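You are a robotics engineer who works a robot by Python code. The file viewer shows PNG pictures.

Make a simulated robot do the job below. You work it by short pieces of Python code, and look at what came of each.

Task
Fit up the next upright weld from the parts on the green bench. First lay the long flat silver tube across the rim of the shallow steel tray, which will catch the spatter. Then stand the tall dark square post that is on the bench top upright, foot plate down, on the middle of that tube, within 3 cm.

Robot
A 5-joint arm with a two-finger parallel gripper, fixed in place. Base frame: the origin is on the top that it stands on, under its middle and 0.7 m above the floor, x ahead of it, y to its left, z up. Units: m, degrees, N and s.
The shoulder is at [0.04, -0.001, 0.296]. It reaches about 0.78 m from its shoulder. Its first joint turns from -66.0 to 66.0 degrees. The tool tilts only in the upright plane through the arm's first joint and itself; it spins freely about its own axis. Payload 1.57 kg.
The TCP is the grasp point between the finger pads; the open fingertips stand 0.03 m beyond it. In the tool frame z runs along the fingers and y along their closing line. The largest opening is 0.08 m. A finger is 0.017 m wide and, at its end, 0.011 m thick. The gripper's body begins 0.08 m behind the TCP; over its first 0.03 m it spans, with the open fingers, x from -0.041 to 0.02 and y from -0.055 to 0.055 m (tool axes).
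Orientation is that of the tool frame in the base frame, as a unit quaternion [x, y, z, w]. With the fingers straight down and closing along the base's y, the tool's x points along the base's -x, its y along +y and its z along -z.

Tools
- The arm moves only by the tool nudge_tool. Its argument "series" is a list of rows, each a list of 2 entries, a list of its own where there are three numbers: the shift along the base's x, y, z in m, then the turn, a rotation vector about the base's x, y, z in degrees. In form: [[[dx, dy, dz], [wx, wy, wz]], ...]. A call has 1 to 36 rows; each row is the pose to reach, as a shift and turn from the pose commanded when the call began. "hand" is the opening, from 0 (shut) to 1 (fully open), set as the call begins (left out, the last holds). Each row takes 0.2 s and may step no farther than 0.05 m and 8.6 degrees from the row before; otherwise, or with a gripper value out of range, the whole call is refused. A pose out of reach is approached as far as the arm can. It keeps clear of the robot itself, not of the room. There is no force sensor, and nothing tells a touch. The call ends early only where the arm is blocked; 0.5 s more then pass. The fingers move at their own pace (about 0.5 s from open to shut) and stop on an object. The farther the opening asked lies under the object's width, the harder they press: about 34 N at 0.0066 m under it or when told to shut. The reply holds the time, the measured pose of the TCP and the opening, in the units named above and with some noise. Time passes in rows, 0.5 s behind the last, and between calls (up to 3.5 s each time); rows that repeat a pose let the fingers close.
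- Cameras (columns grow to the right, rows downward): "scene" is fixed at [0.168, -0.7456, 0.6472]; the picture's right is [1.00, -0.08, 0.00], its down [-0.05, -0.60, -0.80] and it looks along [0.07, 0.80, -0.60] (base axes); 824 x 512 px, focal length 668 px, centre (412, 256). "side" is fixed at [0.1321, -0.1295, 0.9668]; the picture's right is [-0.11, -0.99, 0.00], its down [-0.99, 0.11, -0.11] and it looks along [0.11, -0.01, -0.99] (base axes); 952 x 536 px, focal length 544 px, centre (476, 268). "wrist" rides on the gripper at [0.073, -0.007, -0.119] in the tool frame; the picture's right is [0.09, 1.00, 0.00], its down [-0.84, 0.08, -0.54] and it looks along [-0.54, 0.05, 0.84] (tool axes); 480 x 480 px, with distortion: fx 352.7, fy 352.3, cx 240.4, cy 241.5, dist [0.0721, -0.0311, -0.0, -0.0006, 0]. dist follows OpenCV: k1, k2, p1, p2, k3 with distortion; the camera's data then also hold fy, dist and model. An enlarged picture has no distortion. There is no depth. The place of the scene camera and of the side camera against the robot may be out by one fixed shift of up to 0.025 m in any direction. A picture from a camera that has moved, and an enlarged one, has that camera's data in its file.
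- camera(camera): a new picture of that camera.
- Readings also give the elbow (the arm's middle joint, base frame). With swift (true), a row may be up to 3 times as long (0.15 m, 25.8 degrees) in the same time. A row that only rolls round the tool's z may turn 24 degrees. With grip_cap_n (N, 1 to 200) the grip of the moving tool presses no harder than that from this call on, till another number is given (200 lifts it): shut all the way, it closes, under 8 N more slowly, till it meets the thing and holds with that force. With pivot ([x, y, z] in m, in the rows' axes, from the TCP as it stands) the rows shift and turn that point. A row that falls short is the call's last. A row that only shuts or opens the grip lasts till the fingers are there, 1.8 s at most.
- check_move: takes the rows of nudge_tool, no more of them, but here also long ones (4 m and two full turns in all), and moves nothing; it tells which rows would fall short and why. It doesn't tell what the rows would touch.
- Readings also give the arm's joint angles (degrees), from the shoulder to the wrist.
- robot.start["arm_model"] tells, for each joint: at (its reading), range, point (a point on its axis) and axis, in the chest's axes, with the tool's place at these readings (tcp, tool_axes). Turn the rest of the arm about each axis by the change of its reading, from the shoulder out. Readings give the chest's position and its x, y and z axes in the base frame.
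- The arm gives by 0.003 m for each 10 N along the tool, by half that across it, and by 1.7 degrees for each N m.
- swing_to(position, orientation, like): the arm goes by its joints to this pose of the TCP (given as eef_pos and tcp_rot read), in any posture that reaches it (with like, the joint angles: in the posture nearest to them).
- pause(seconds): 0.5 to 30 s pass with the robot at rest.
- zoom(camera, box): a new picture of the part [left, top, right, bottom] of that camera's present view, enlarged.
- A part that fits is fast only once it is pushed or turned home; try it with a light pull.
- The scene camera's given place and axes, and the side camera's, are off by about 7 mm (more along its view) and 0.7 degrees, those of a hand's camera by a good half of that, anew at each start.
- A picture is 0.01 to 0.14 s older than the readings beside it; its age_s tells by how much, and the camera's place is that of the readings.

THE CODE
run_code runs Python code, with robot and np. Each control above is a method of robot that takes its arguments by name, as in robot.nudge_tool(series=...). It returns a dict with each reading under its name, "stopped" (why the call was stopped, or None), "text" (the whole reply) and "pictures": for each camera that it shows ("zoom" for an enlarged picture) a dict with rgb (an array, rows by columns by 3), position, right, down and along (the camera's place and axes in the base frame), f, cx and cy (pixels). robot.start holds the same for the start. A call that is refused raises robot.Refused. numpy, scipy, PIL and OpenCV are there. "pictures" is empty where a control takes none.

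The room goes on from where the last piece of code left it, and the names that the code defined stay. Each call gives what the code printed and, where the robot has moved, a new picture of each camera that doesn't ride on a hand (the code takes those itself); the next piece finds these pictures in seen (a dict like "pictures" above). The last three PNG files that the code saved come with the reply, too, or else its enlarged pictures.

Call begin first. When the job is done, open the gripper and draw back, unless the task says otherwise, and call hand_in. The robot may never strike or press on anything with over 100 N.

Request:
begin()

```text
The code runs in /workdir/runs/start0.
clock: 0.0
eef_pos: [0.3982, -0.005, 0.3756]
tcp_rot: [0.0, 1.0, 0.0, 0.0]
opening: 0.0798
joint angles: [0.8, 7.7, 0.0, 78.6, 0.0, 93.7, -0.8]
elbow: [0.0992, 0.0004, 0.5457]
chest position: [-0.0008, 0.0007, 0.2948]
chest axes: [[1.0, 0.0, 0.0], [0.0, 1.0, 0.0], [0.0, 0.0, 1.0]]
at 0 s; pictures: scene, side
```

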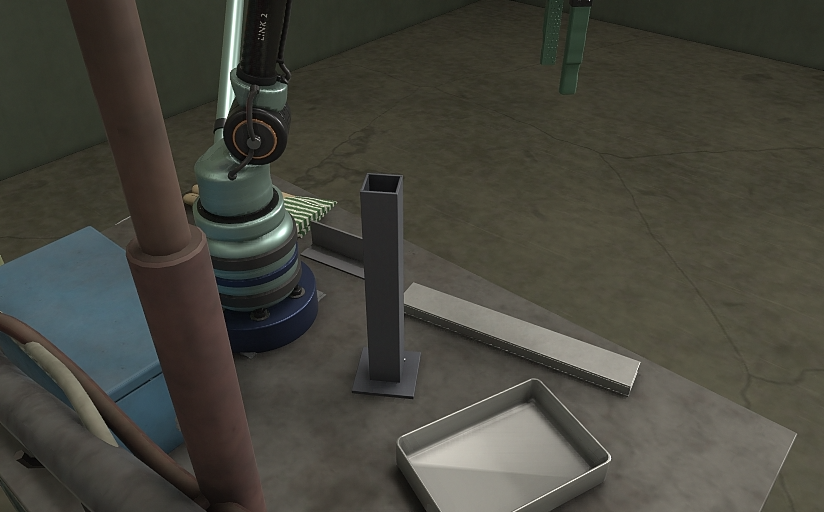

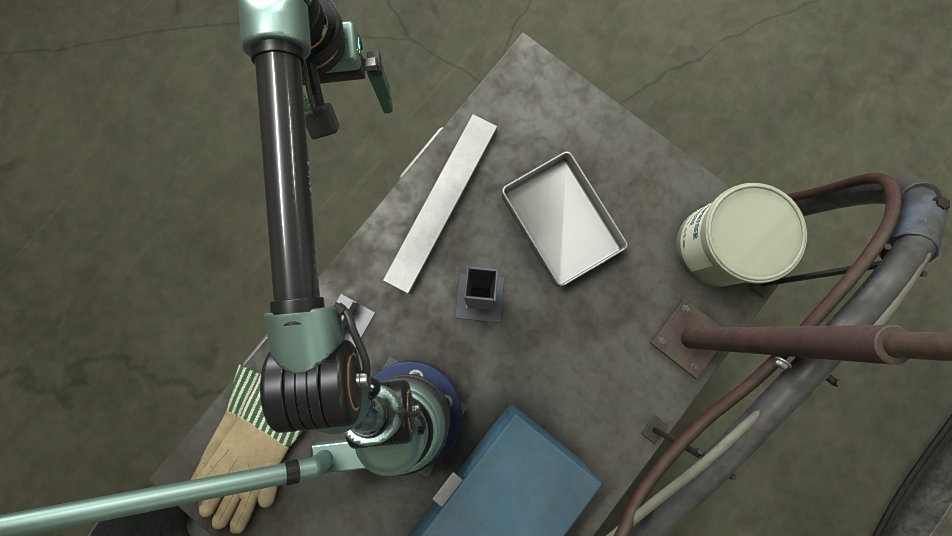

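```python
import json
for k,v in robot.start.items():
    if k=='pictures':
        for c,p in v.items():
            print(c,{kk:vv for kk,vv in p.items() if kk!='rgb'})
    else: print(k,v)
from PIL import Image
r=robot.zoom(camera='side',box=[360,90,660,340]); Image.fromarray(r['pictures']['zoom']['rgb']).save('a.png')
print({kk:vv for kk,vv in r['pictures']['zoom'].items() if kk!='rgb'}, r['pictures']['zoom']['rgb'].shape)
r=robot.zoom(camera='scene',box=[300,150,680,512]); Image.fromarray(r['pictures']['zoom']['rgb']).save('b.png')
r=robot.camera(camera='wrist'); Image.fromarray(r['pictures']['wrist']['rgb']).save('c.png')
print({kk:vv for kk,vv in r['pictures']['wrist'].items() if kk!='rgb'})
```

```text
stopped None
text clock: 0.0
eef_pos: [0.3982, -0.005, 0.3756]
tcp_rot: [0.0, 1.0, 0.0, 0.0]
opening: 0.0798
joint angles: [0.8, 7.7, 0.0, 78.6, 0.0, 93.7, -0.8]
elbow: [0.0992, 0.0004, 0.5457]
chest position: [-0.0008, 0.0007, 0.2948]
chest axes: [[1.0, 0.0, 0.0], [0.0, 1.0, 0.0], [0.0, 0.0, 1.0]]
clock 0.0
eef_pos [0.3982, -0.005, 0.3756]
tcp_rot [0.0, 1.0, 0.0, 0.0]
opening 0.0798
joint angles [0.8, 7.7, 0.0, 78.6, 0.0, 93.7, -0.8]
elbow [0.0992, 0.0004, 0.5457]
chest position [-0.0008, 0.0007, 0.2948]
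chest axes [[1.0, 0.0, 0.0], [0.0, 1.0, 0.0], [0.0, 0.0, 1.0]]
scene {'position': array([ 0.168 , -0.7456,  0.6472]), 'right': array([ 0.9964, -0.0843,  0.    ]), 'down': array([-0.0505, -0.5976, -0.8002]), 'along': array([ 0.0674,  0.7974, -0.5997]), 'f': 668.3, 'cx': 412.0, 'cy': 256.0, 'age_s': 0.071}
wrist {'position': array([ 0.3249, -0.0121,  0.4955]), 'right': array([-8.96e-02,  9.96e-01,  8.00e-04]), 'down': array([0.8366, 0.0749, 0.5427]), 'along': array([ 0.5404,  0.0494, -0.84  ]), 'f': 352.7, 'cx': 240.4, 'cy': 241.5, 'fy': 352.3, 'dist': array([ 0.0721, -0.0311, -0.    , -0.0006,  0.    ]), 'model': 'radial', 'age_s': 0.02}
side {'position': array([ 0.1321, -0.1295,  0.9668]), 'right': array([-0.1124, -0.9937,  0.    ]), 'down': array([-0.9873,  0.1117, -0.1128]), 'along': array([ 0.1121, -0.0127, -0.9936]), 'f': 543.5, 'cx': 476.0, 'cy': 268.0, 'age_s': 0.126}
arm_model {'at': [0.8, 7.69, 0.0, 78.6, 0.0, 93.68, -0.77], 'range': [[-64.0, 64.0], [-84.0, 118.0], [0.0, 0.0], [2.0, 147.0], [0.0, 0.0], [-107.0, 124.0], [-172.0, 172.0]], 'point': [[0.0, 0.0, -0.106], [0.04, -0.0006, 0.0], [0.0503, -0.0007, 0.0766], [0.0981, -0.0014, 0.2521], [0.1931, -0.0027, 0.2822], [0.3983, -0.0056, 0.2955], [0.3983, -0.0056, 0.2355]], 'axis': [[0.0, 0.0, -1.0], [0.014, 0.9999, 0.0], [0.0, 0.0, 0.0], [0.014, 0.9999, 0.0], [0.0, 0.0, 0.0], [0.014, 0.9999, 0.0], [0.0007, 0.0, -1.0]], 'slides': [False, False, False, False, False, False, False], 'tcp': [0.3984, -0.0056, 0.0805], 'tool_axes': [[-1.0, 0.0006, -0.0007], [0.0006, 1.0, 0.0], [0.0007, 0.0, -1.0]]}
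{'position': array([ 0.1321, -0.1295,  0.9668]), 'right': array([-0.1124, -0.9937,  0.    ]), 'down': array([-0.9873,  0.1117, -0.1128]), 'along': array([ 0.1121, -0.0127, -0.9936]), 'f': 1165.3, 'cx': 403.1, 'cy': 381.6, 'age_s': 0.126} (536, 952, 3)
{'position': array([ 0.3249, -0.0121,  0.4955]), 'right': array([-8.96e-02,  9.96e-01,  8.00e-04]), 'down': array([0.8366, 0.0749, 0.5427]), 'along': array([ 0.5404,  0.0494, -0.84  ]), 'f': 352.7, 'cx': 240.4, 'cy': 241.5, 'fy': 352.3, 'dist': array([ 0.0721, -0.0311, -0.    , -0.0006,  0.    ]), 'model': 'radial', 'age_s': 0.02}
at 0 s; pictures: a.png, b.png, c.png
```

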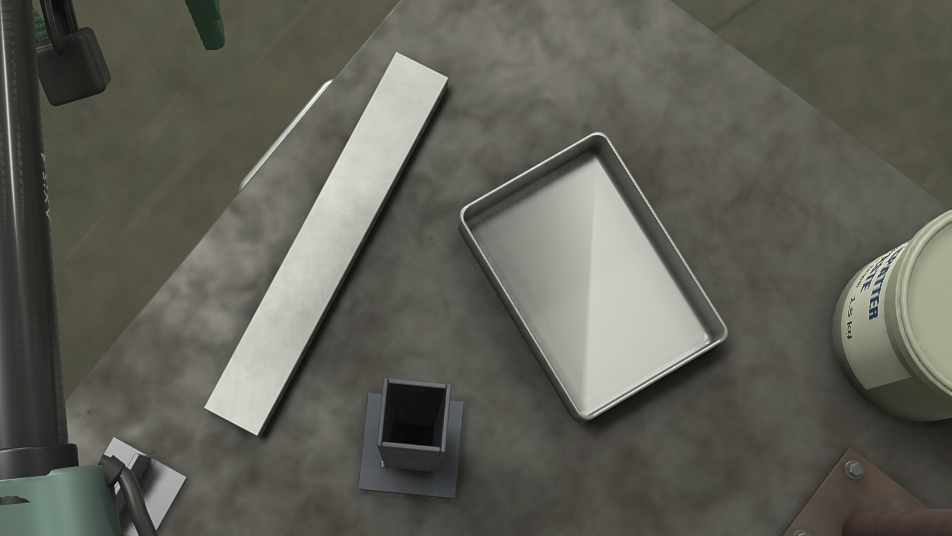

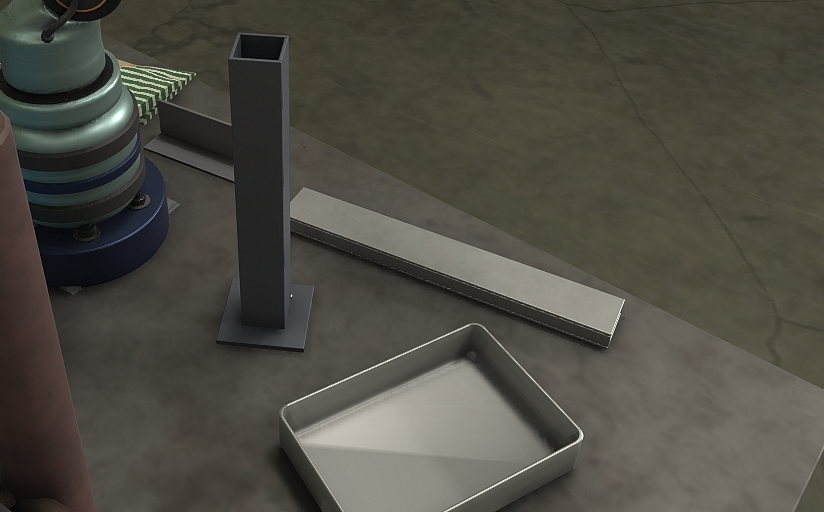

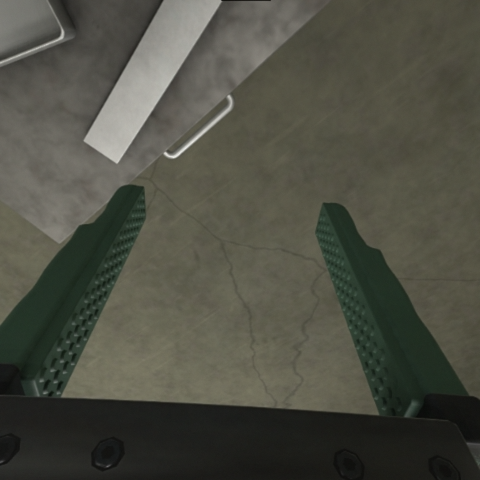

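```python
import cv2
from scipy.spatial.transform import Rotation as Rot
np.set_printoptions(precision=4,suppress=True)
def ray(p,u,v):
    if 'dist' in p and p.get('dist') is not None:
        K=np.array([[p['f'],0,p['cx']],[0,p.get('fy',p['f']),p['cy']],[0,0,1]])
        x,y=cv2.undistortPoints(np.array([[[u,v]]],float),K,np.array(p['dist'],float))[0,0]
    else:
        x=(u-p['cx'])/p['f']; y=(v-p['cy'])/p['f']
    d=np.array(p['along'])+x*np.array(p['right'])+y*np.array(p['down'])
    return np.array(p['position'],float),d/np.linalg.norm(d)
def onz(p,u,v,z):
    o,d=ray(p,u,v); return o+d*(z-o[2])/d[2]
def tri(*obs):
    A=np.zeros((3,3));b=np.zeros(3);rs=[]
    for p,u,v in obs:
        o,d=ray(p,u,v);M=np.eye(3)-np.outer(d,d);A+=M;b+=M@o;rs.append((o,M))
    X=np.linalg.solve(A,b)
    return X,[round(float(np.linalg.norm(M@(X-o))),4) for o,M in rs]
def proj(p,X):
    q=np.array(X)-p['position'];x=q@p['right']/(q@p['along']);y=q@p['down']/(q@p['along'])
    if 'dist' in p and p.get('dist') is not None:
        k1,k2,p1,p2,k3=p['dist'];r2=x*x+y*y;s=1+k1*r2+k2*r2*r2+k3*r2**3
        x,y=x*s+2*p1*x*y+p2*(r2+2*x*x),y*s+p1*(r2+2*y*y)+2*p2*x*y
    return np.array([p['cx']+p['f']*x,p['cy']+p.get('fy',p['f'])*y])
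def zoom(c,box,name=None):
    p=robot.zoom(camera=c,box=box)['pictures']['zoom']
    if name: Image.fromarray(p['rgb']).save(name)
    return p
def cam(c,name=None,s=1):
    p=robot.camera(camera=c)['pictures'][c]
    if name:
        im=Image.fromarray(p['rgb']); im=im.resize((im.width*s,im.height*s),Image.BICUBIC); im.save(name)
    return p
A=zoom('side',[360,90,660,340]); B=zoom('scene',[300,150,680,512])
print(B['f'],B['cx'],B['cy'])
for n,a,b in [('tube far L',(396,52),(625,299)),('tube far R',(448,77),(612,334)),('tube near L',(205,407),(304,187)),
 ('post top ++',(385,380),(288,36)),('post top +-',(450,385),(281,60)),('post top -+',(378,444),(238,34)),('post top --',(446,450),(229,58)),
 ('foot ++',(368,393),(314,286)),('foot +-',(463,401),(304,348)),('foot --',(455,497),(217,341)),
 ('tray L',(460,213),(476,323)),('tray far',(598,131),(583,434)),('tray near',(587,421),(280,409))]:
    print(n,tri((A,*a),(B,*b)))
```

```text
945.2 301.7 149.9
tube far L (array([ 0.5139, -0.1666,  0.0244]), [0.0022, 0.0022])
tube far R (array([ 0.487 , -0.2075,  0.0253]), [0.0022, 0.0022])
tube near L (array([0.2357, 0.021 , 0.022 ]), [0.0005, 0.0005])
post top ++ (array([ 0.2102, -0.1277,  0.2901]), [0.0003, 0.0003])
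post top +- (array([ 0.2027, -0.165 ,  0.2922]), [0.0005, 0.0005])
post top -+ (array([ 0.1733, -0.1196,  0.2889]), [0.0007, 0.0007])
post top -- (array([ 0.1655, -0.1584,  0.2917]), [0.0004, 0.0004])
foot ++ (array([ 0.2336, -0.1119,  0.0093]), [0.0004, 0.0004])
foot +- (array([ 0.2177, -0.1889,  0.0115]), [0.0006, 0.0006])
foot -- (array([ 0.1411, -0.1732,  0.0101]), [0.0001, 0.0001])
tray L (array([ 0.3654, -0.2023,  0.0446]), [0.002, 0.002])
tray far (array([ 0.4198, -0.3217,  0.0467]), [0.0023, 0.0023])
tray near (array([ 0.1893, -0.2819,  0.0495]), [0.0011, 0.0011])
at 0 s; pictures: 005_zoom.png, 006_zoom.png
```

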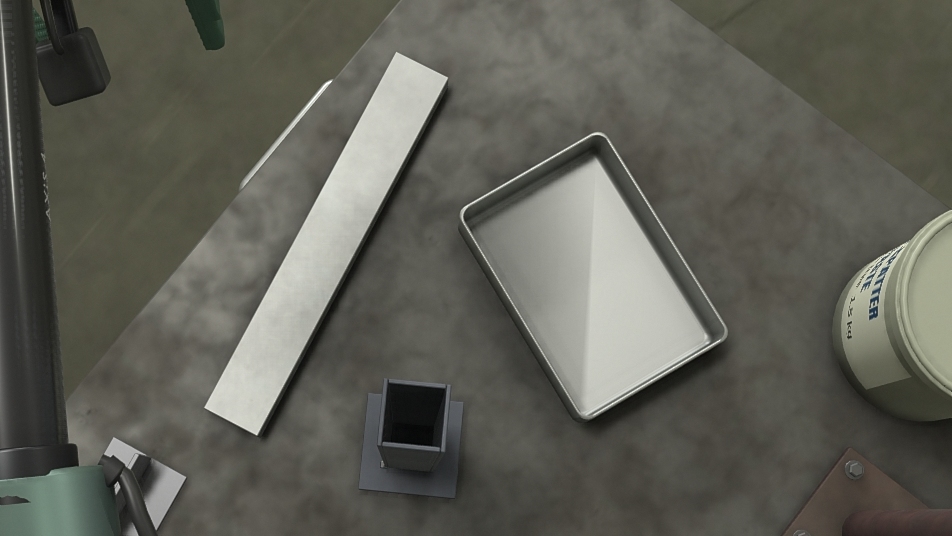

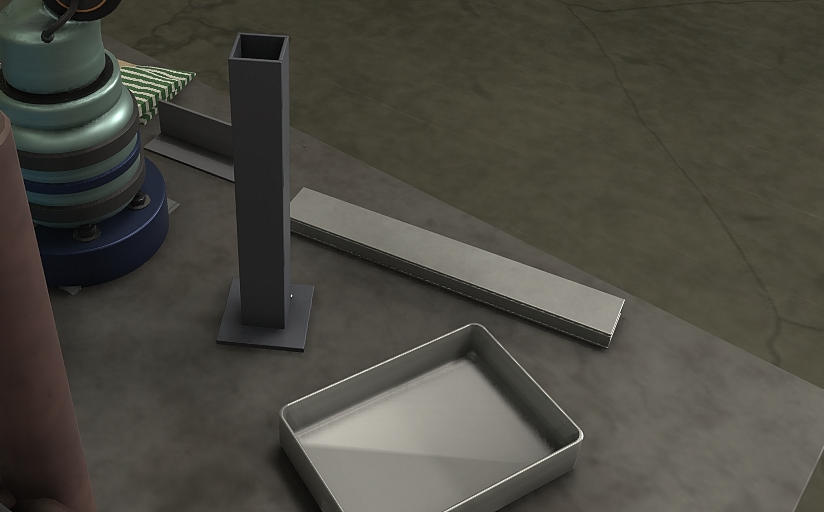

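```python
R0=Rot.from_quat([0,1,0,0])
S={'p':np.array([0.398,-0.005,0.3756]),'R':R0}
LOG=[]
def Ryaw(y): return Rot.from_euler('z',y,degrees=True)*R0
def rows_to(p,R,step=0.03,astep=6,hold=1,ease=True):
    dp=np.array(p,float)-S['p']; rv=(R*S['R'].inv()).as_rotvec(degrees=True)
    k=1.5 if ease else 1
    n=int(max(1,np.ceil(k*np.linalg.norm(dp)/step),np.ceil(k*np.linalg.norm(rv)/astep)))
    n=min(n,36-hold)
    t=np.arange(1,n+1)/n
    if ease: t=3*t**2-2*t**3
    t=list(t)+[1.0]*hold
    return [[list(map(float,dp*s)),list(map(float,rv*s))] for s in t]
def show(r):
    R=Rot.from_quat(r['tcp_rot']); e=(R*R0.inv()).as_euler('zyx',degrees=True)
    print('t',r['clock'],'pos',r['eef_pos'],'yaw/tilt',np.round(e,2),'open',r['opening'],'J',r['joint angles'],'stopped',r['stopped'])
def go(p,yaw=None,R=None,step=0.03,astep=6,hold=1,ease=True,**kw):
    if R is None: R=S['R'] if yaw is None else Ryaw(yaw)
    rows=rows_to(p,R,step,astep,hold,ease)
    r=robot.nudge_tool(series=rows,**kw)
    S['p']=np.array(p,float);S['R']=R;S['r']=r
    show(r)
    if r['stopped']: print(r['text'])
    return r
def chk(p,yaw):
    dp=np.array(p,float)-S['p']; rv=(Ryaw(yaw)*S['R'].inv()).as_rotvec(degrees=True)
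    print(p,yaw,robot.check_move(series=[[list(map(float,dp)),list(map(float,rv))]])['text'])
chk([0.188,-0.143,0.26],-11); chk([0.188,-0.143,0.40],-11);chk([0.188,-0.143,0.36],-11); chk([0.31,-0.30,0.38],-66); chk([0.31,-0.30,0.055],-70); chk([0.361,-0.093,0.02],-34)
W=[cam('wrist')]
r=go([0.361,-0.093,0.25],-34)
print(r.keys(), r['pictures'].keys())
W.append(cam('wrist','a.png',2))
```

```text
[0.188, -0.143, 0.26] -11 every row is in reach
[0.188, -0.143, 0.4] -11 every row is in reach
[0.188, -0.143, 0.36] -11 every row is in reach
[0.31, -0.3, 0.38] -66 every row is in reach
[0.31, -0.3, 0.055] -70 every row is in reach
[0.361, -0.093, 0.02] -34 every row is in reach
t 2.3 pos [0.3591, -0.0939, 0.25] yaw/tilt [-33.83   0.    -0.  ] open 0.0798 J [14.6, 3.8, 0.0, 107.3, 0.0, 68.9, 19.3] stopped None
dict_keys(['stopped', 'text', 'clock', 'eef_pos', 'tcp_rot', 'opening', 'joint angles', 'elbow', "joints allow a turn about the tool's z of", 'chest position', 'chest axes', 'pictures']) dict_keys([])
at 2 s; pictures: scene, side, a.png
```

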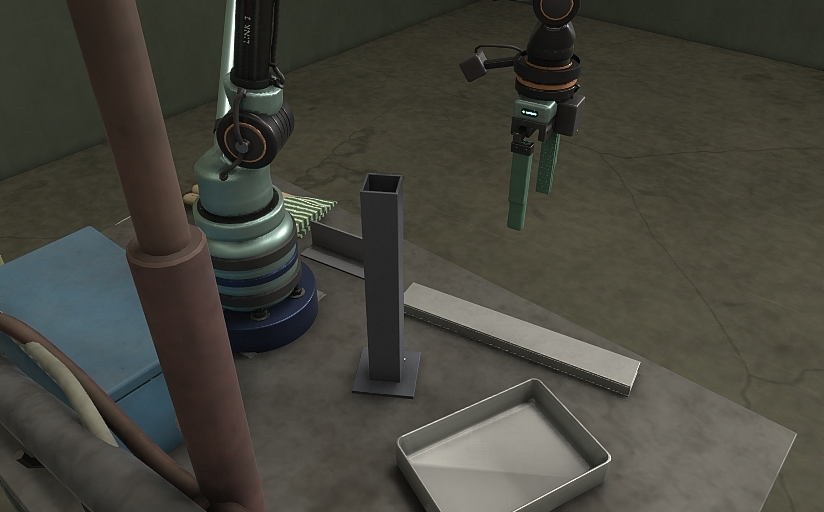

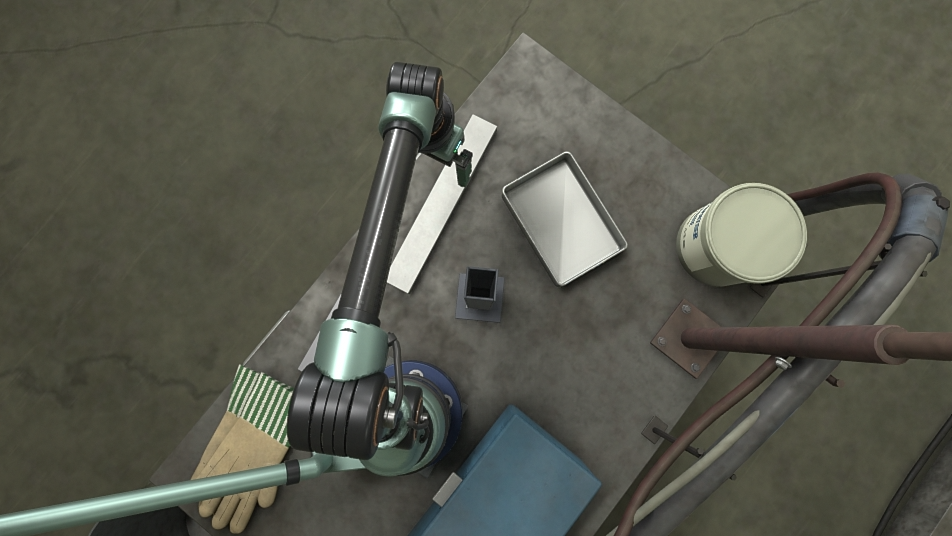

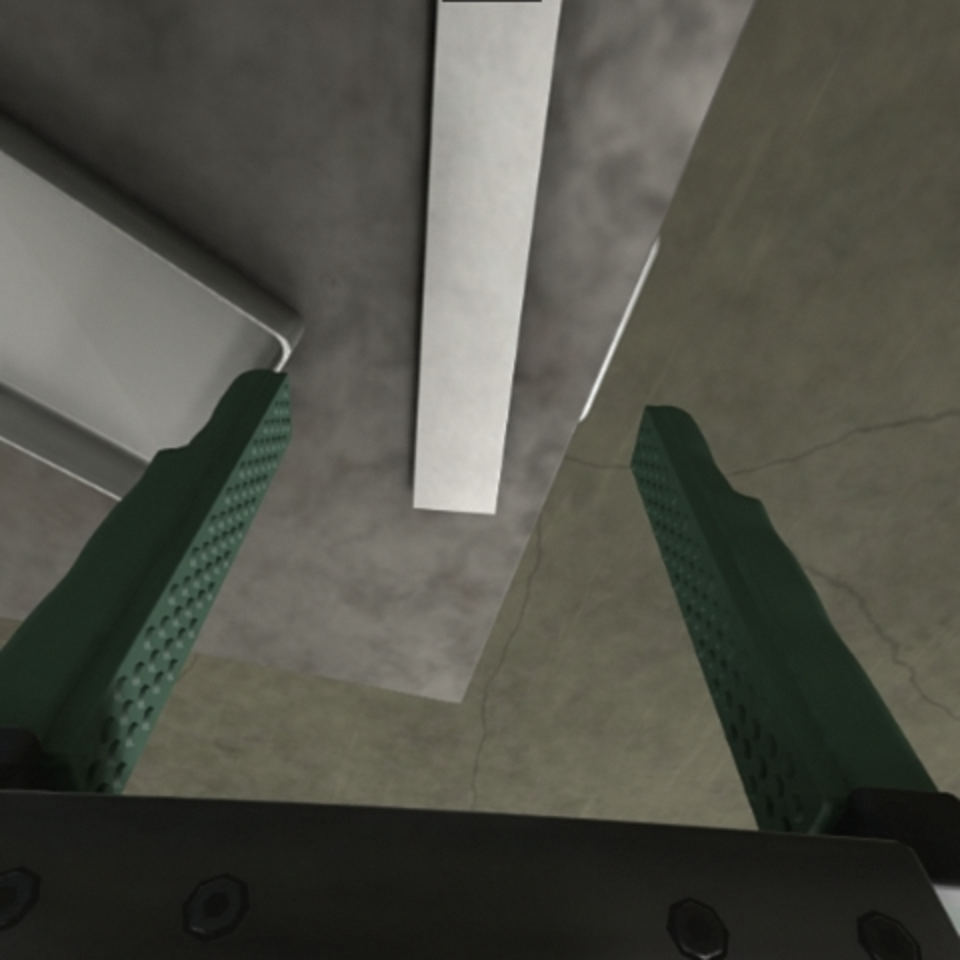

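```python
FT=[]
def ftz(name=None):
    r=S['r']; P=np.array(r['eef_pos']); R=Rot.from_quat(r['tcp_rot'])
    c=proj(robot.start['pictures']['scene'],P+R.apply([0,0,0.01]))
    p=zoom('scene',[int(c[0]-70),int(c[1]-44),int(c[0]+70),int(c[1]+43)])
    im=p['rgb'].copy()
    o=r['opening']/2
    for sy in (-1,1):
        for sx in (-1,1):
            for t in (0,0.011):
                u=proj(p,P+R.apply([sx*0.0085,sy*(o+t),0.03])); cv2.circle(im,(int(round(u[0])),int(round(u[1]))),2,(255,0,0),-1)
    if name: Image.fromarray(im).save(name)
    FT.append((p,P,R,r['opening']))
ftz('a.png')
r=go([0.30,-0.05,0.25],-34)
W.append(cam('wrist','b.png',2))
r=go([0.361,-0.093,0.12],-34)
W.append(cam('wrist','c.png',2))
```

```text
t 3.5 pos [0.3006, -0.0501, 0.2494] yaw/tilt [-33.83  -0.11  -0.03] open 0.0798 J [9.5, -10.9, 0.0, 122.4, 0.0, 68.4, 24.4] stopped None
t 5.5 pos [0.3621, -0.0941, 0.1202] yaw/tilt [-33.83  -0.03   0.11] open 0.0798 J [14.6, 18.4, 0.0, 116.8, 0.0, 44.8, 19.3] stopped None
at 6 s; pictures: scene, side, a.png, b.png, c.png
```

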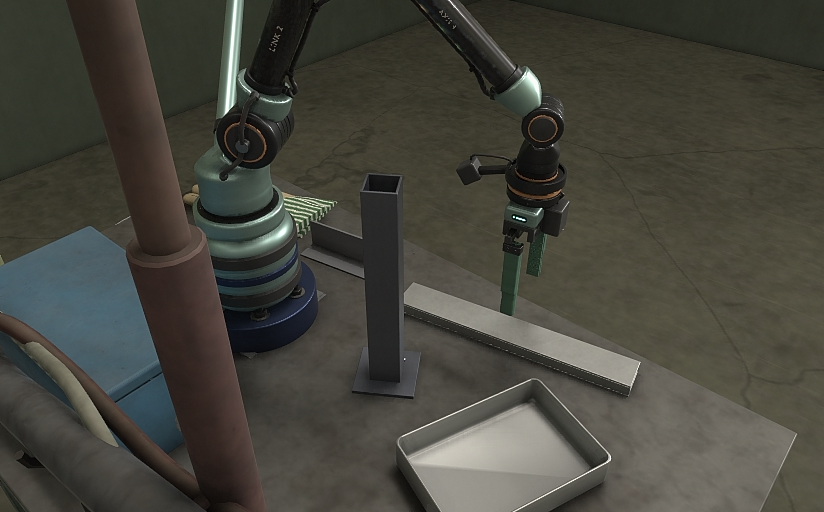

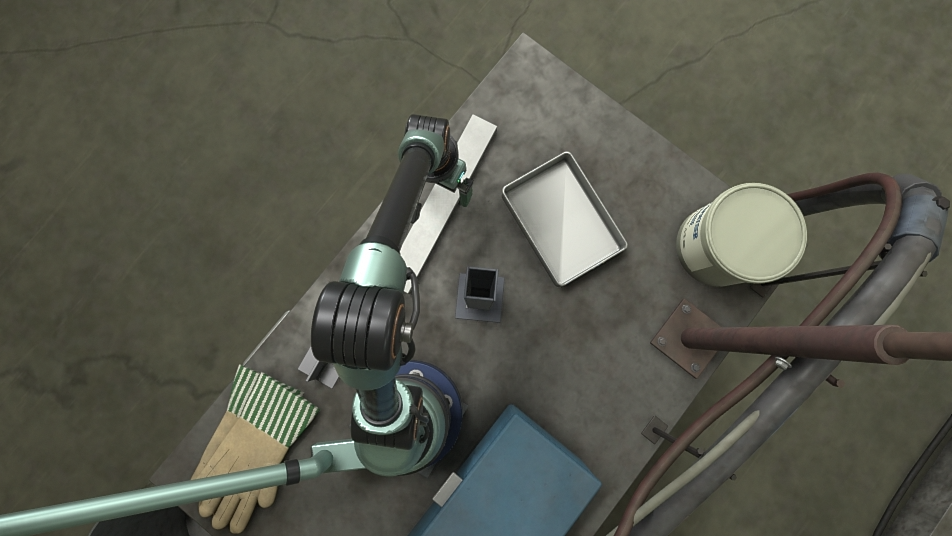

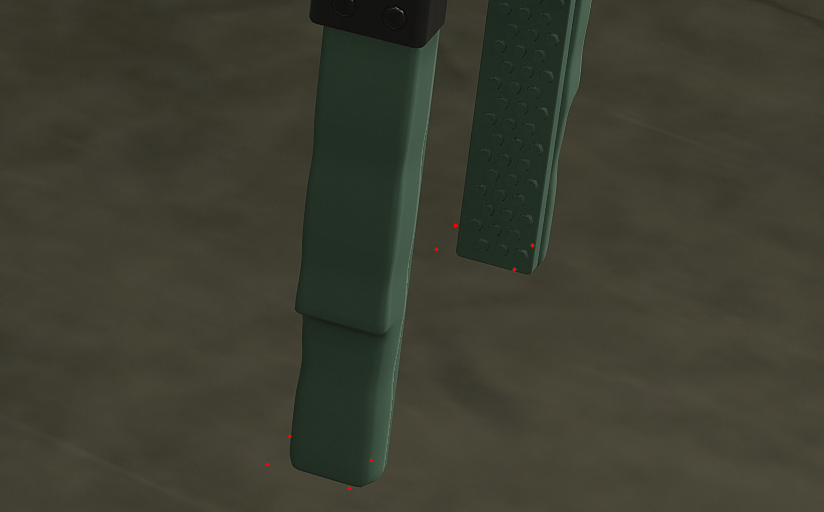

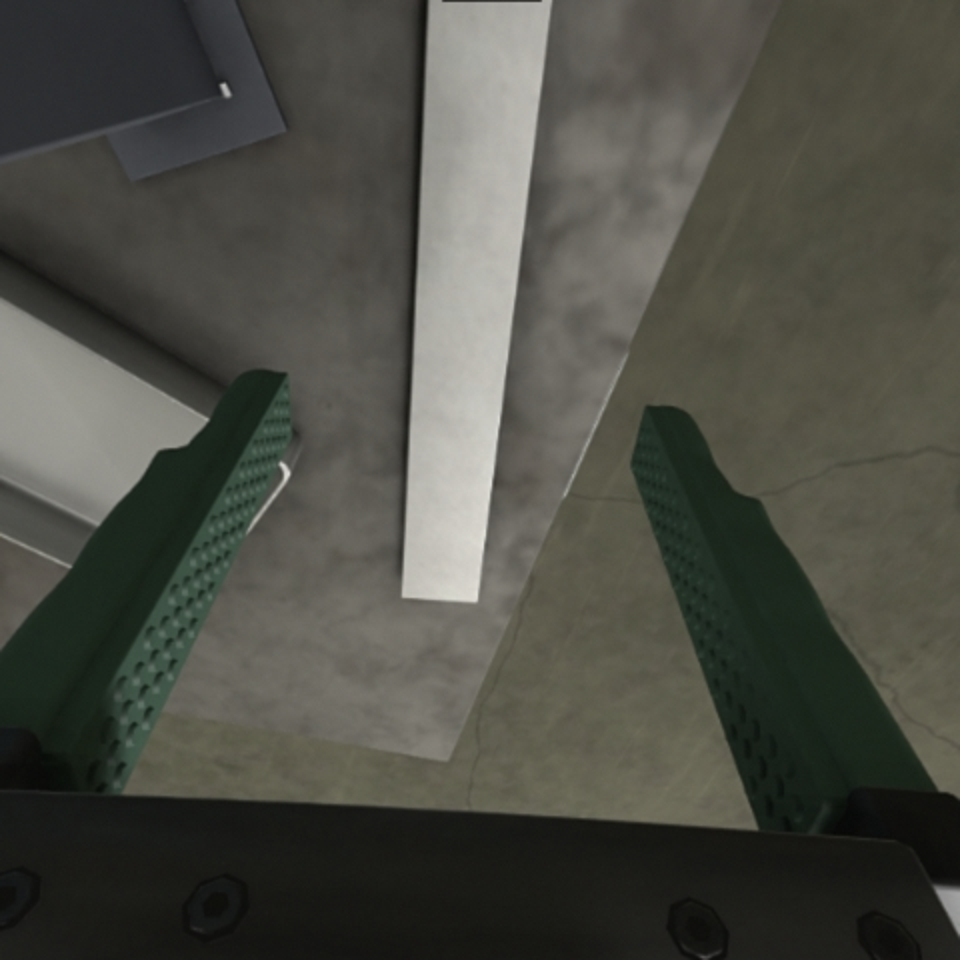

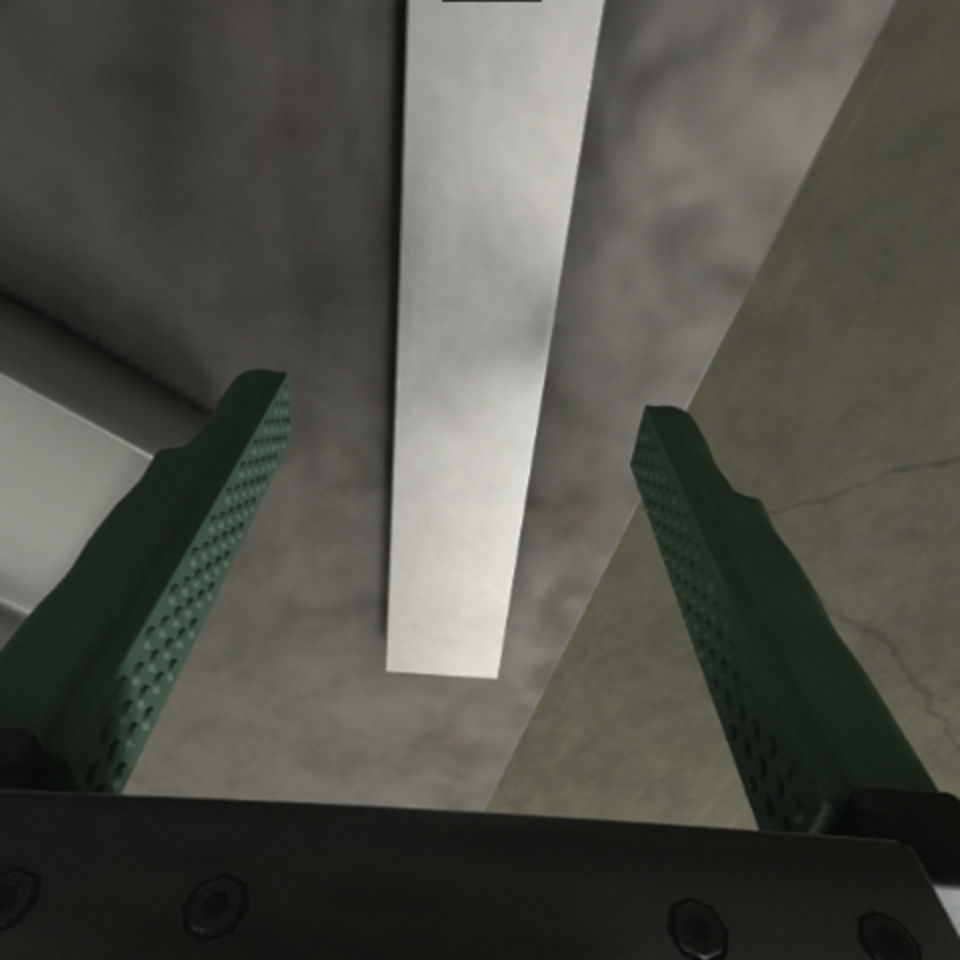

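```python
from scipy.optimize import least_squares
ftz('a.png')
def h(u,v): return ((u+0.5)/2-0.5,(v+0.5)/2-0.5)
for i,(a,b) in enumerate([((84,141),(118,163)),(h(414,507),h(496,514)),(h(402,597),h(478,602)),(h(386,671),h(498,678))]):
    print(i,onz(W[i],*a,0.02),onz(W[i],*b,0.02))
print(tri((W[0],84,141),(W[1],*h(414,507)),(W[2],*h(402,597)),(W[3],*h(386,671))))
print(tri((W[0],118,163),(W[1],*h(496,514)),(W[2],*h(478,602)),(W[3],*h(498,678))))
print('bench corner',tri((W[0],60,244),(W[1],*h(462,702)),(W[2],*h(448,761))), tri((robot.start['pictures']['side'],524,33),(robot.start['pictures']['scene'],797,433)))
print('foot',onz(W[2],*h(287,130),0.005),onz(W[2],*h(134,181),0.005))
r=S['r'];P=np.array(r['eef_pos']);R=Rot.from_quat(r['tcp_rot'])
for x in (0.0085,-0.0085):
    for y in (-0.04,0.04): print(x,y,proj(W[3],P+R.apply([x,y,0.03]))*2)
Z1=zoom('scene',[570,335,670,415],'b.png')
Z2=zoom('side',[420,140,520,230],'c.png')
```

```text
0 [ 0.4901 -0.2064  0.02  ] [ 0.5165 -0.165   0.02  ]
1 [ 0.4877 -0.209   0.02  ] [ 0.5159 -0.1682  0.02  ]
2 [ 0.4874 -0.2113  0.02  ] [ 0.5152 -0.1697  0.02  ]
3 [ 0.4878 -0.2106  0.02  ] [ 0.5156 -0.1691  0.02  ]
(array([ 0.4892, -0.2101,  0.0184]), [0.0034, 0.0006, 0.0022, 0.0014])
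(array([ 0.5162, -0.1682,  0.0194]), [0.003, 0.0002, 0.0018, 0.0011])
bench corner (array([ 0.6778, -0.2843, -0.0048]), [0.0025, 0.0006, 0.003]) (array([ 0.6662, -0.2798,  0.0076]), [0.0027, 0.0027])
foot [ 0.2311 -0.1134  0.005 ] [ 0.2148 -0.1902  0.005 ]
0.0085 -0.04 [306.2392 355.0345]
0.0085 0.04 [656.7796 385.3891]
-0.0085 -0.04 [309.4967 422.0046]
-0.0085 0.04 [640.7341 449.1465]
at 6 s; pictures: a.png, b.png, c.png
```

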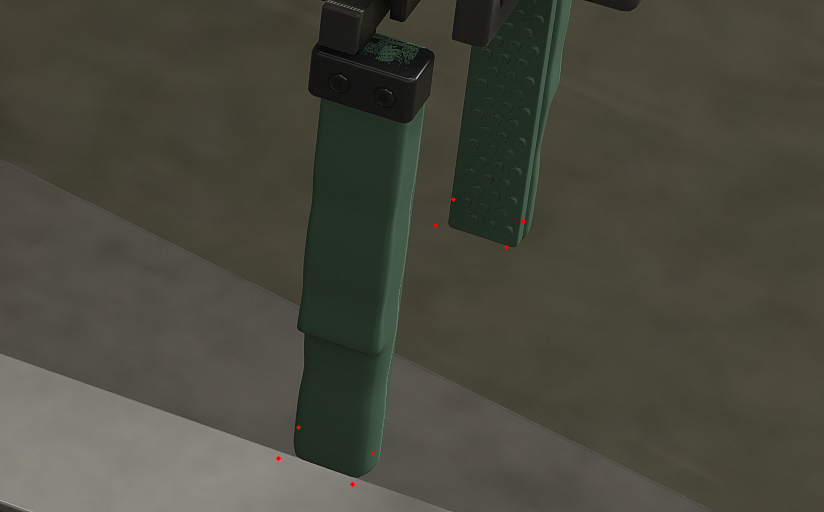

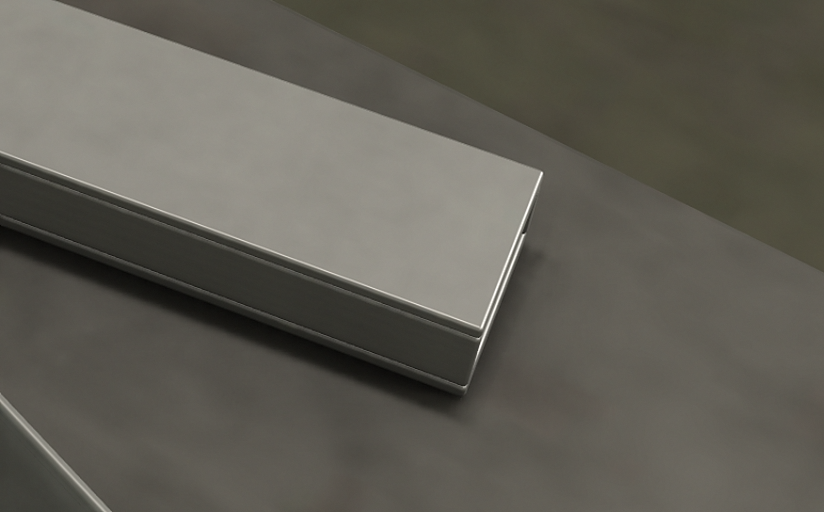

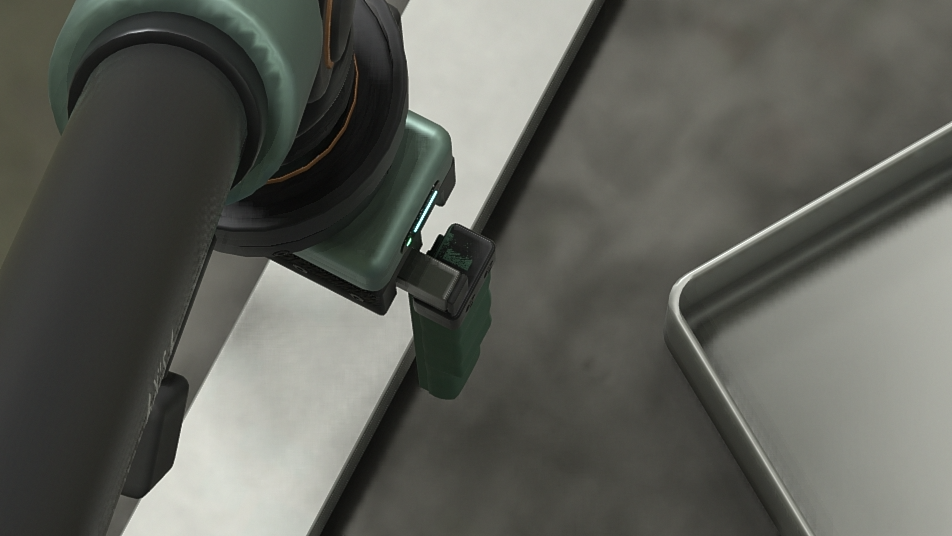

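```python
r=go([0.36,-0.12,0.36],-40)
r=go([0.285,-0.255,0.36],-66)
W.append(cam('wrist','a.png',2))
r=go([0.188,-0.145,0.39],-11.5)
W.append(cam('wrist','b.png',2))
ftz('c.png')
```

```text
t 8.6 pos [0.3608, -0.1206, 0.361] yaw/tilt [-40.24  -0.15   0.07] open 0.0798 J [18.5, 3.1, 0.0, 86.8, 0.0, 90.0, 21.6] stopped None
t 10.7 pos [0.2859, -0.2567, 0.361] yaw/tilt [-66.17   0.16  -0.03] open 0.0798 J [41.9, 3.9, 0.0, 86.1, 0.0, 90.0, 24.2] stopped None
t 13.8 pos [0.1889, -0.1457, 0.3917] yaw/tilt [-11.71  -0.2   -0.25] open 0.0798 J [37.6, -27.3, 0.0, 108.5, 0.0, 98.6, -25.9] stopped None
at 14 s; pictures: scene, side, a.png, b.png, c.png
```

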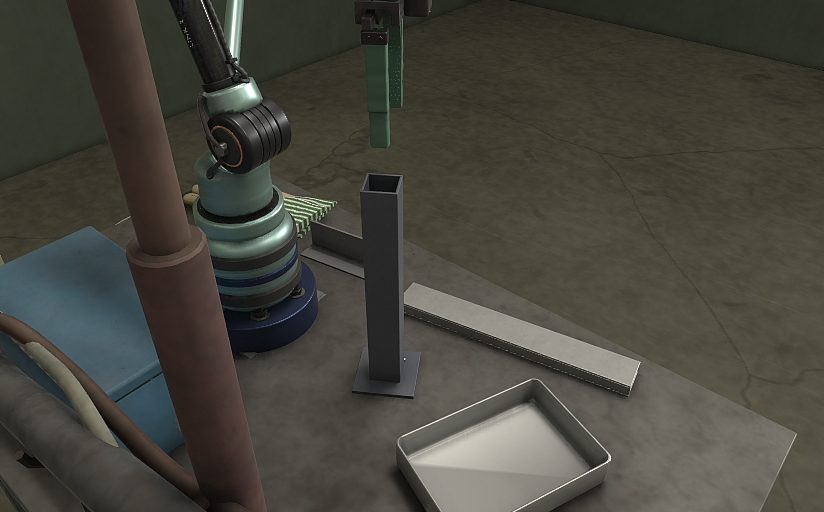

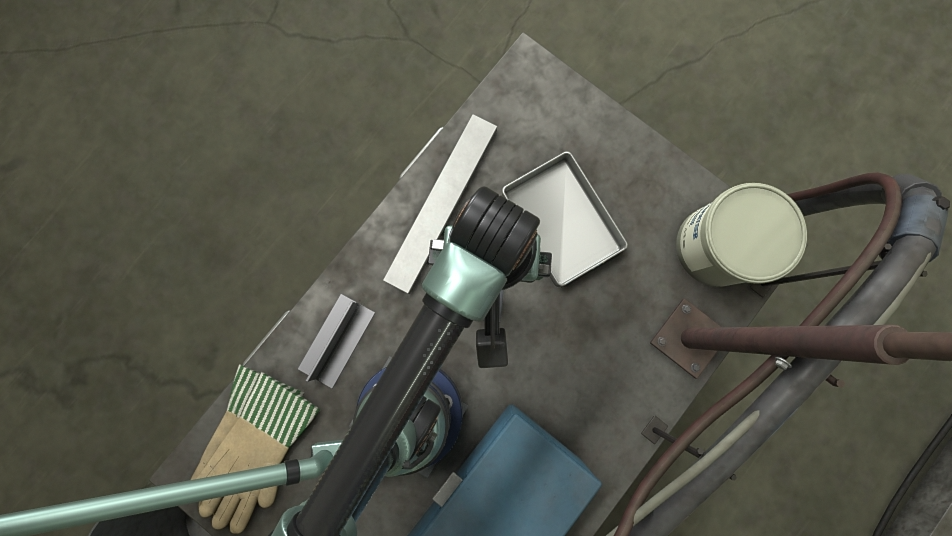

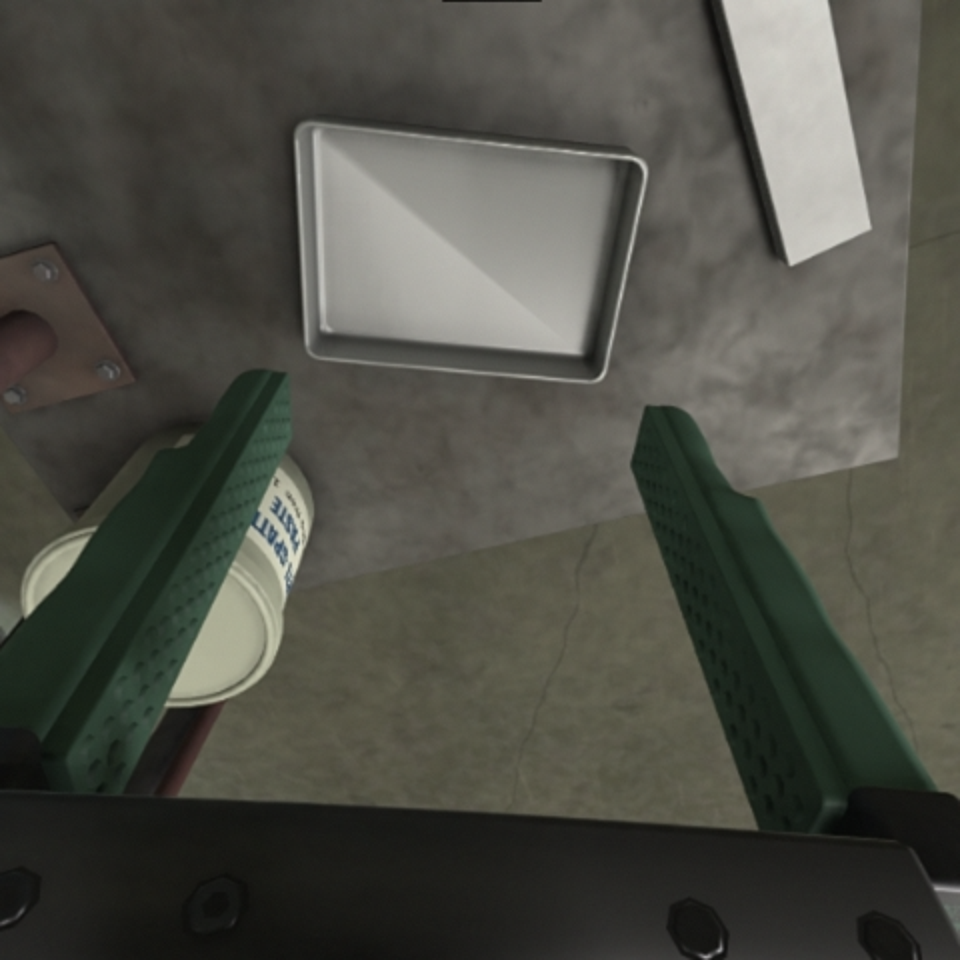

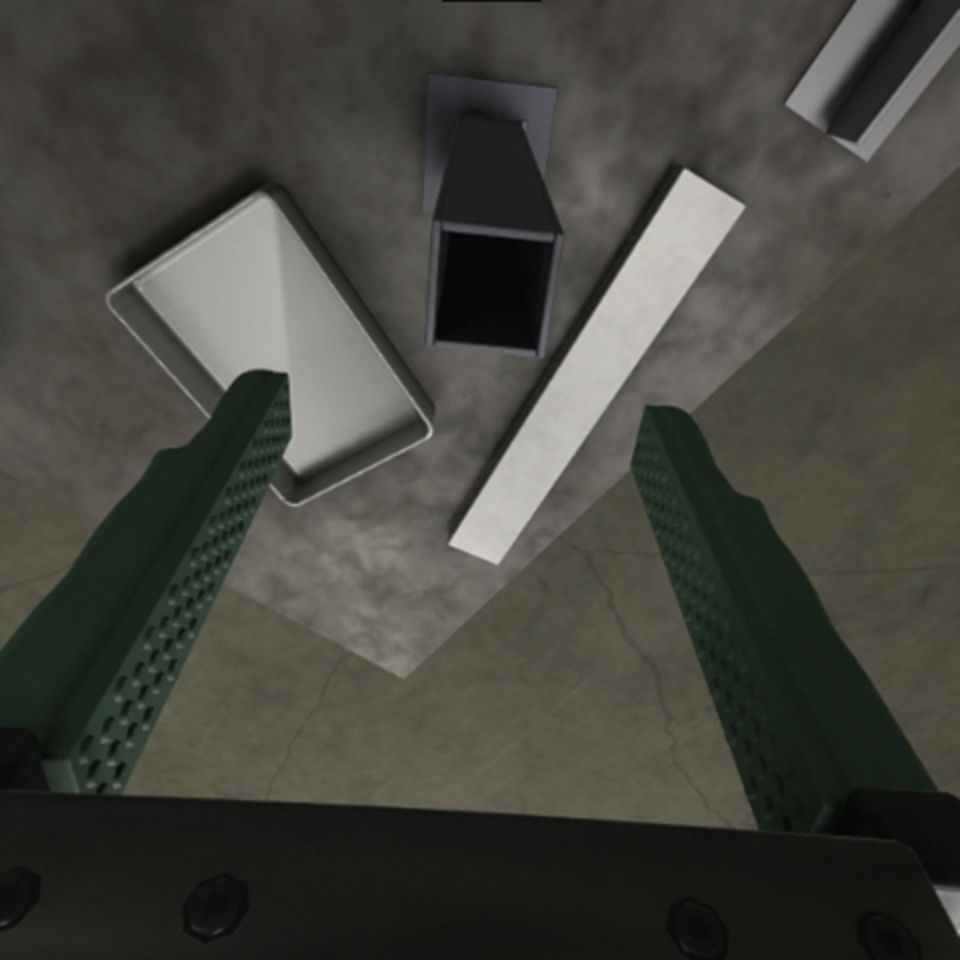

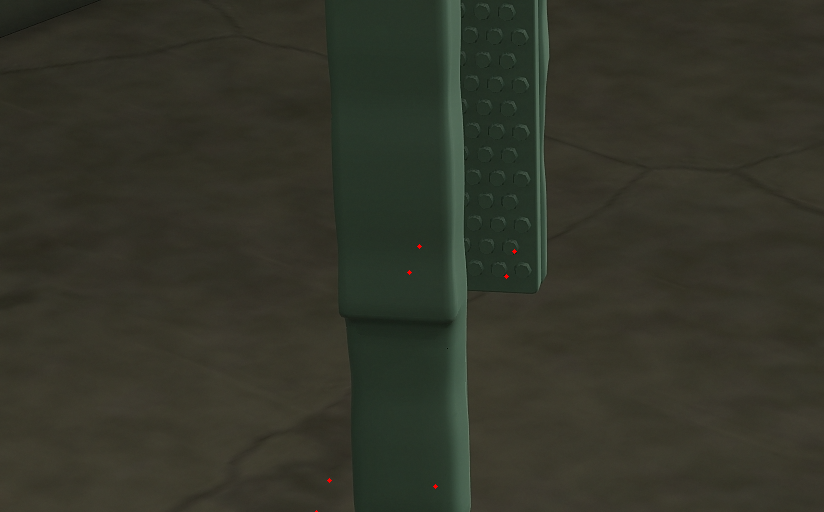

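```python
SC=robot.start['pictures']['scene']; SD=robot.start['pictures']['side']
obs=[]  # (camtype, pic, name, u, v, sigma px)
def add(t,p,d,s):
    for n,uv in d.items(): obs.append((t,p,n,uv[0],uv[1],s))
add('side',A,dict(tFL=(396,52),tFR=(448,77),tNL=(205,407),tNR=(259,435),ppp=(385,380),ppm=(450,385),pmp=(378,444),pmm=(446,450),fpp=(368,393),fpm=(463,401),fmm=(455,497),fmp=(359,488),rL=(461,212),rF=(600,132),rN=(585,420),rR=(727,337)),1.5)
add('scene',B,dict(tFL=(625,299),tFR=(612,334),tNL=(304,187),ppp=(288,36),ppm=(281,60),pmp=(238,34),pmm=(229,58),fpp=(314,286),fpm=(304,348),fmm=(217,341)),1.5)
add('scene',B,dict(rL=(476,323),rF=(582,435),rN=(281,409)),3)
add('scene',Z1,dict(tFL=(543,172),tFR=(481,329)),3)
add('side',SD,dict(bc=(524,33)),1); add('scene',SC,dict(bc=(797,433)),1)
add('w',W[0],dict(tFR=(84,141),tFL=(118,163),bc=(60,244)),1)
def addw(i,d,s=0.7): add('w',W[i],{k:h(*v) for k,v in d.items()},s)
addw(1,dict(tFR=(414,507),tFL=(496,514),bc=(462,702)))
addw(2,dict(tFR=(402,597),tFL=(478,602),bc=(448,761),fpp=(287,130),fpm=(134,181)))
addw(3,dict(tFR=(386,671),tFL=(498,678)))
addw(4,dict(tFR=(790,266),tFL=(872,228),bc=(898,457)))
addw(4,dict(rL=(644,161),rF=(602,378),rN=(299,125),rR=(309,355)),1.5)
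addw(5,dict(tFR=(448,544),tFL=(498,565),tNR=(685,168),tNL=(746,207),bc=(404,679),fmm=(430,73),fmp=(557,88),pmm=(434,221),pmp=(563,233),ppm=(426,345),ppp=(544,357)))
addw(5,dict(rL=(432,432),rF=(293,505),rR=(107,298)),1.5)
names=sorted({o[2] for o in obs})
X0={n:tri(*[(o[1],o[3],o[4]) for o in obs if o[2]==n])[0] if sum(o[2]==n for o in obs)>1 else None for n in names}
def corr(p,t,x):
    q=dict(p); M=np.array([p['right'],p['down'],p['along']],float).T
    q['position']=np.array(p['position'])+M@x[:3]
    M2=M@Rot.from_rotvec(x[3:6]).as_matrix()
    q['right'],q['down'],q['along']=M2.T
    return q
fobs=[(0,0.0085,456,255),(0,-0.0085,531,275),(1,0.0085,448,227),(1,-0.0085,516,248),(2,-0.0085,538,294)]
idx={'scene':0,'side':6,'w':12}
def res(x):
    Xs={n:x[18+3*i:21+3*i] for i,n in enumerate(names)}; k0=18+3*len(names); out=[]
    for t,p,n,u,v,s in obs:
        q=corr(p,t,x[idx[t]:idx[t]+6])
        if t=='w':
            i=[j for j in range(len(W)) if W[j] is p][0]; q=corr(q,t,x[k0+6*i:k0+6*i+6])
        out+=list((proj(q,Xs[n])-[u,v])/s)
    for i,xx,u,v in fobs:
        p,P,R,o=FT[i]; out+=list((proj(corr(p,'scene',x[:6]),P+R.apply([xx,0.04,0.03]))-[u,v])/6)
    p,P,R,o=FT[1]
    for xx,yy,uv in [(0.0085,-0.04,(288,373)),(0.0085,0.04,(646,406)),(-0.0085,-0.04,(292,434)),(-0.0085,0.04,(631,465))]:
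        out+=list((proj(corr(W[3],'w',x[12:18]),P+R.apply([xx,yy,0.03]))-h(*uv))/2.5)
    out+=list(x[0:3]/0.012)+list(x[3:6]/0.012)+list(x[6:9]/0.012)+list(x[9:12]/0.012)+list(x[12:15]/0.004)+list(x[15:18]/0.007)
    for i in range(6): out+=list(x[k0+6*i:k0+6*i+3]/0.0007)+list(x[k0+6*i+3:k0+6*i+6]/0.002)
    out.append(Xs['bc'][2]/0.001)
    for g in (['tFL','tFR','tNL','tNR'],['fpp','fpm','fmm','fmp'],['ppp','ppm','pmp','pmm'],['rL','rF','rN','rR']):
        z=np.array([Xs[n][2] for n in g]); out+=list((z-z.mean())/0.0005)
    return np.array(out)
x0=np.concatenate([np.zeros(18)]+[X0[n] for n in names]+[np.zeros(36)])
sol=least_squares(res,x0,x_scale=0.01,loss='soft_l1'); x=sol.x
print(np.sqrt(np.mean(sol.fun**2)),np.abs(sol.fun).max())
print(x[:18].reshape(3,6))
XS={n:x[18+3*i:21+3*i] for i,n in enumerate(names)}
for n in names: print(n,XS[n])
CX={k:x[v:v+6].copy() for k,v in idx.items()}
tc=np.mean([XS[n] for n in ['tFL','tFR','tNL','tNR']],0); td=XS['tFL']+XS['tFR']-XS['tNL']-XS['tNR']
print('tube',tc,np.linalg.norm(td)/2,np.degrees(np.arctan2(td[1],td[0])),np.linalg.norm(XS['tFL']-XS['tFR']))
pc=np.mean([XS[n] for n in ['ppp','ppm','pmp','pmm']],0);fc=np.mean([XS[n] for n in ['fpp','fpm','fmp','fmm']],0);fd=XS['fpp']+XS['fpm']-XS['fmp']-XS['fmm']
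print('post',pc,fc,np.degrees(np.arctan2(fd[1],fd[0])),np.linalg.norm(fd)/2)
rc=np.mean([XS[n] for n in ['rL','rF','rN','rR']],0);rd=XS['rL']+XS['rF']-XS['rN']-XS['rR']
print('tray',rc,np.degrees(np.arctan2(rd[1],rd[0])),np.linalg.norm(rd)/2,np.linalg.norm(XS['rL']-XS['rF']))
```

```text
0.3687589961363081 1.4351690984472156
[[-0.0055 -0.0001 -0.0093  0.0005  0.0005 -0.0011]
 [-0.0037  0.0086  0.0023  0.0025  0.0005 -0.0014]
 [ 0.0028 -0.0028 -0.001   0.0055  0.0011 -0.0034]]
bc [ 0.6683 -0.2761 -0.0005]
fmm [ 0.1353 -0.1694  0.005 ]
fmp [ 0.1514 -0.0926  0.005 ]
fpm [ 0.2129 -0.1851  0.0051]
fpp [ 0.2288 -0.1084  0.0051]
pmm [ 0.1593 -0.1535  0.2903]
pmp [ 0.1668 -0.1157  0.2901]
ppm [ 0.1969 -0.1614  0.2904]
ppp [ 0.2049 -0.1237  0.2903]
rF [ 0.4169 -0.3202  0.04  ]
rL [ 0.3624 -0.1995  0.0401]
rN [ 0.1851 -0.2778  0.0401]
rR [ 0.2387 -0.3996  0.0401]
tFL [ 0.512  -0.1635  0.0194]
tFR [ 0.4845 -0.2045  0.0196]
tNL [0.2307 0.0246 0.0195]
tNR [ 0.2028 -0.016   0.0195]
tube [ 0.3575 -0.0899  0.0195] 0.33860838829919376 -33.77980242797589 0.04938894602377625
post [ 0.182  -0.1386  0.2903] [ 0.1821 -0.1389  0.005 ] -11.511434055435194 0.07908754722525074
tray [ 0.3008 -0.2993  0.0401] 23.931489045946282 0.19440419104559947 0.1324064264879055
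at 14 s; pictures: none, as the robot has not moved
```

```python
def meas(n=4):
    rs=[robot.pause(seconds=0.5) for _ in range(n)]
    S['r']=rs[-1]
    P=np.mean([r['eef_pos'] for r in rs],0); R=Rot.from_quat([r['tcp_rot'] for r in rs]).mean()
    print('mean',P,'cmd',S['p'],'diff',P-S['p'],'ypr',(R*R0.inv()).as_euler('zyx',degrees=True),'open',np.mean([r['opening'] for r in rs]))
    return P,R
r=go([0.3575,-0.09,0.37],-33.8)
r=go([0.3575,-0.09,0.07],-33.8)
P,R=meas()
w=corr(cam('wrist','a.png',2),'w',CX['w'])
Z=zoom('scene',[440,250,620,370],'b.png')
```

```text
t 15.9 pos [0.358, -0.089, 0.3722] yaw/tilt [-33.94   0.11   0.03] open 0.0798 J [14.1, 0.9, 0.0, 87.2, 0.0, 92.0, 19.7] stopped None
t 19.5 pos [0.3568, -0.089, 0.0703] yaw/tilt [-33.83   0.11   0.03] open 0.0798 J [14.0, 25.8, 0.0, 118.5, 0.0, 35.7, 19.8] stopped None
mean [ 0.357  -0.0892  0.0706] cmd [ 0.3575 -0.09    0.07  ] diff [-0.0005  0.0008  0.0006] ypr [-33.8265   0.1096   0.0333] open 0.0798
at 22 s; pictures: scene, side, a.png, b.png
```

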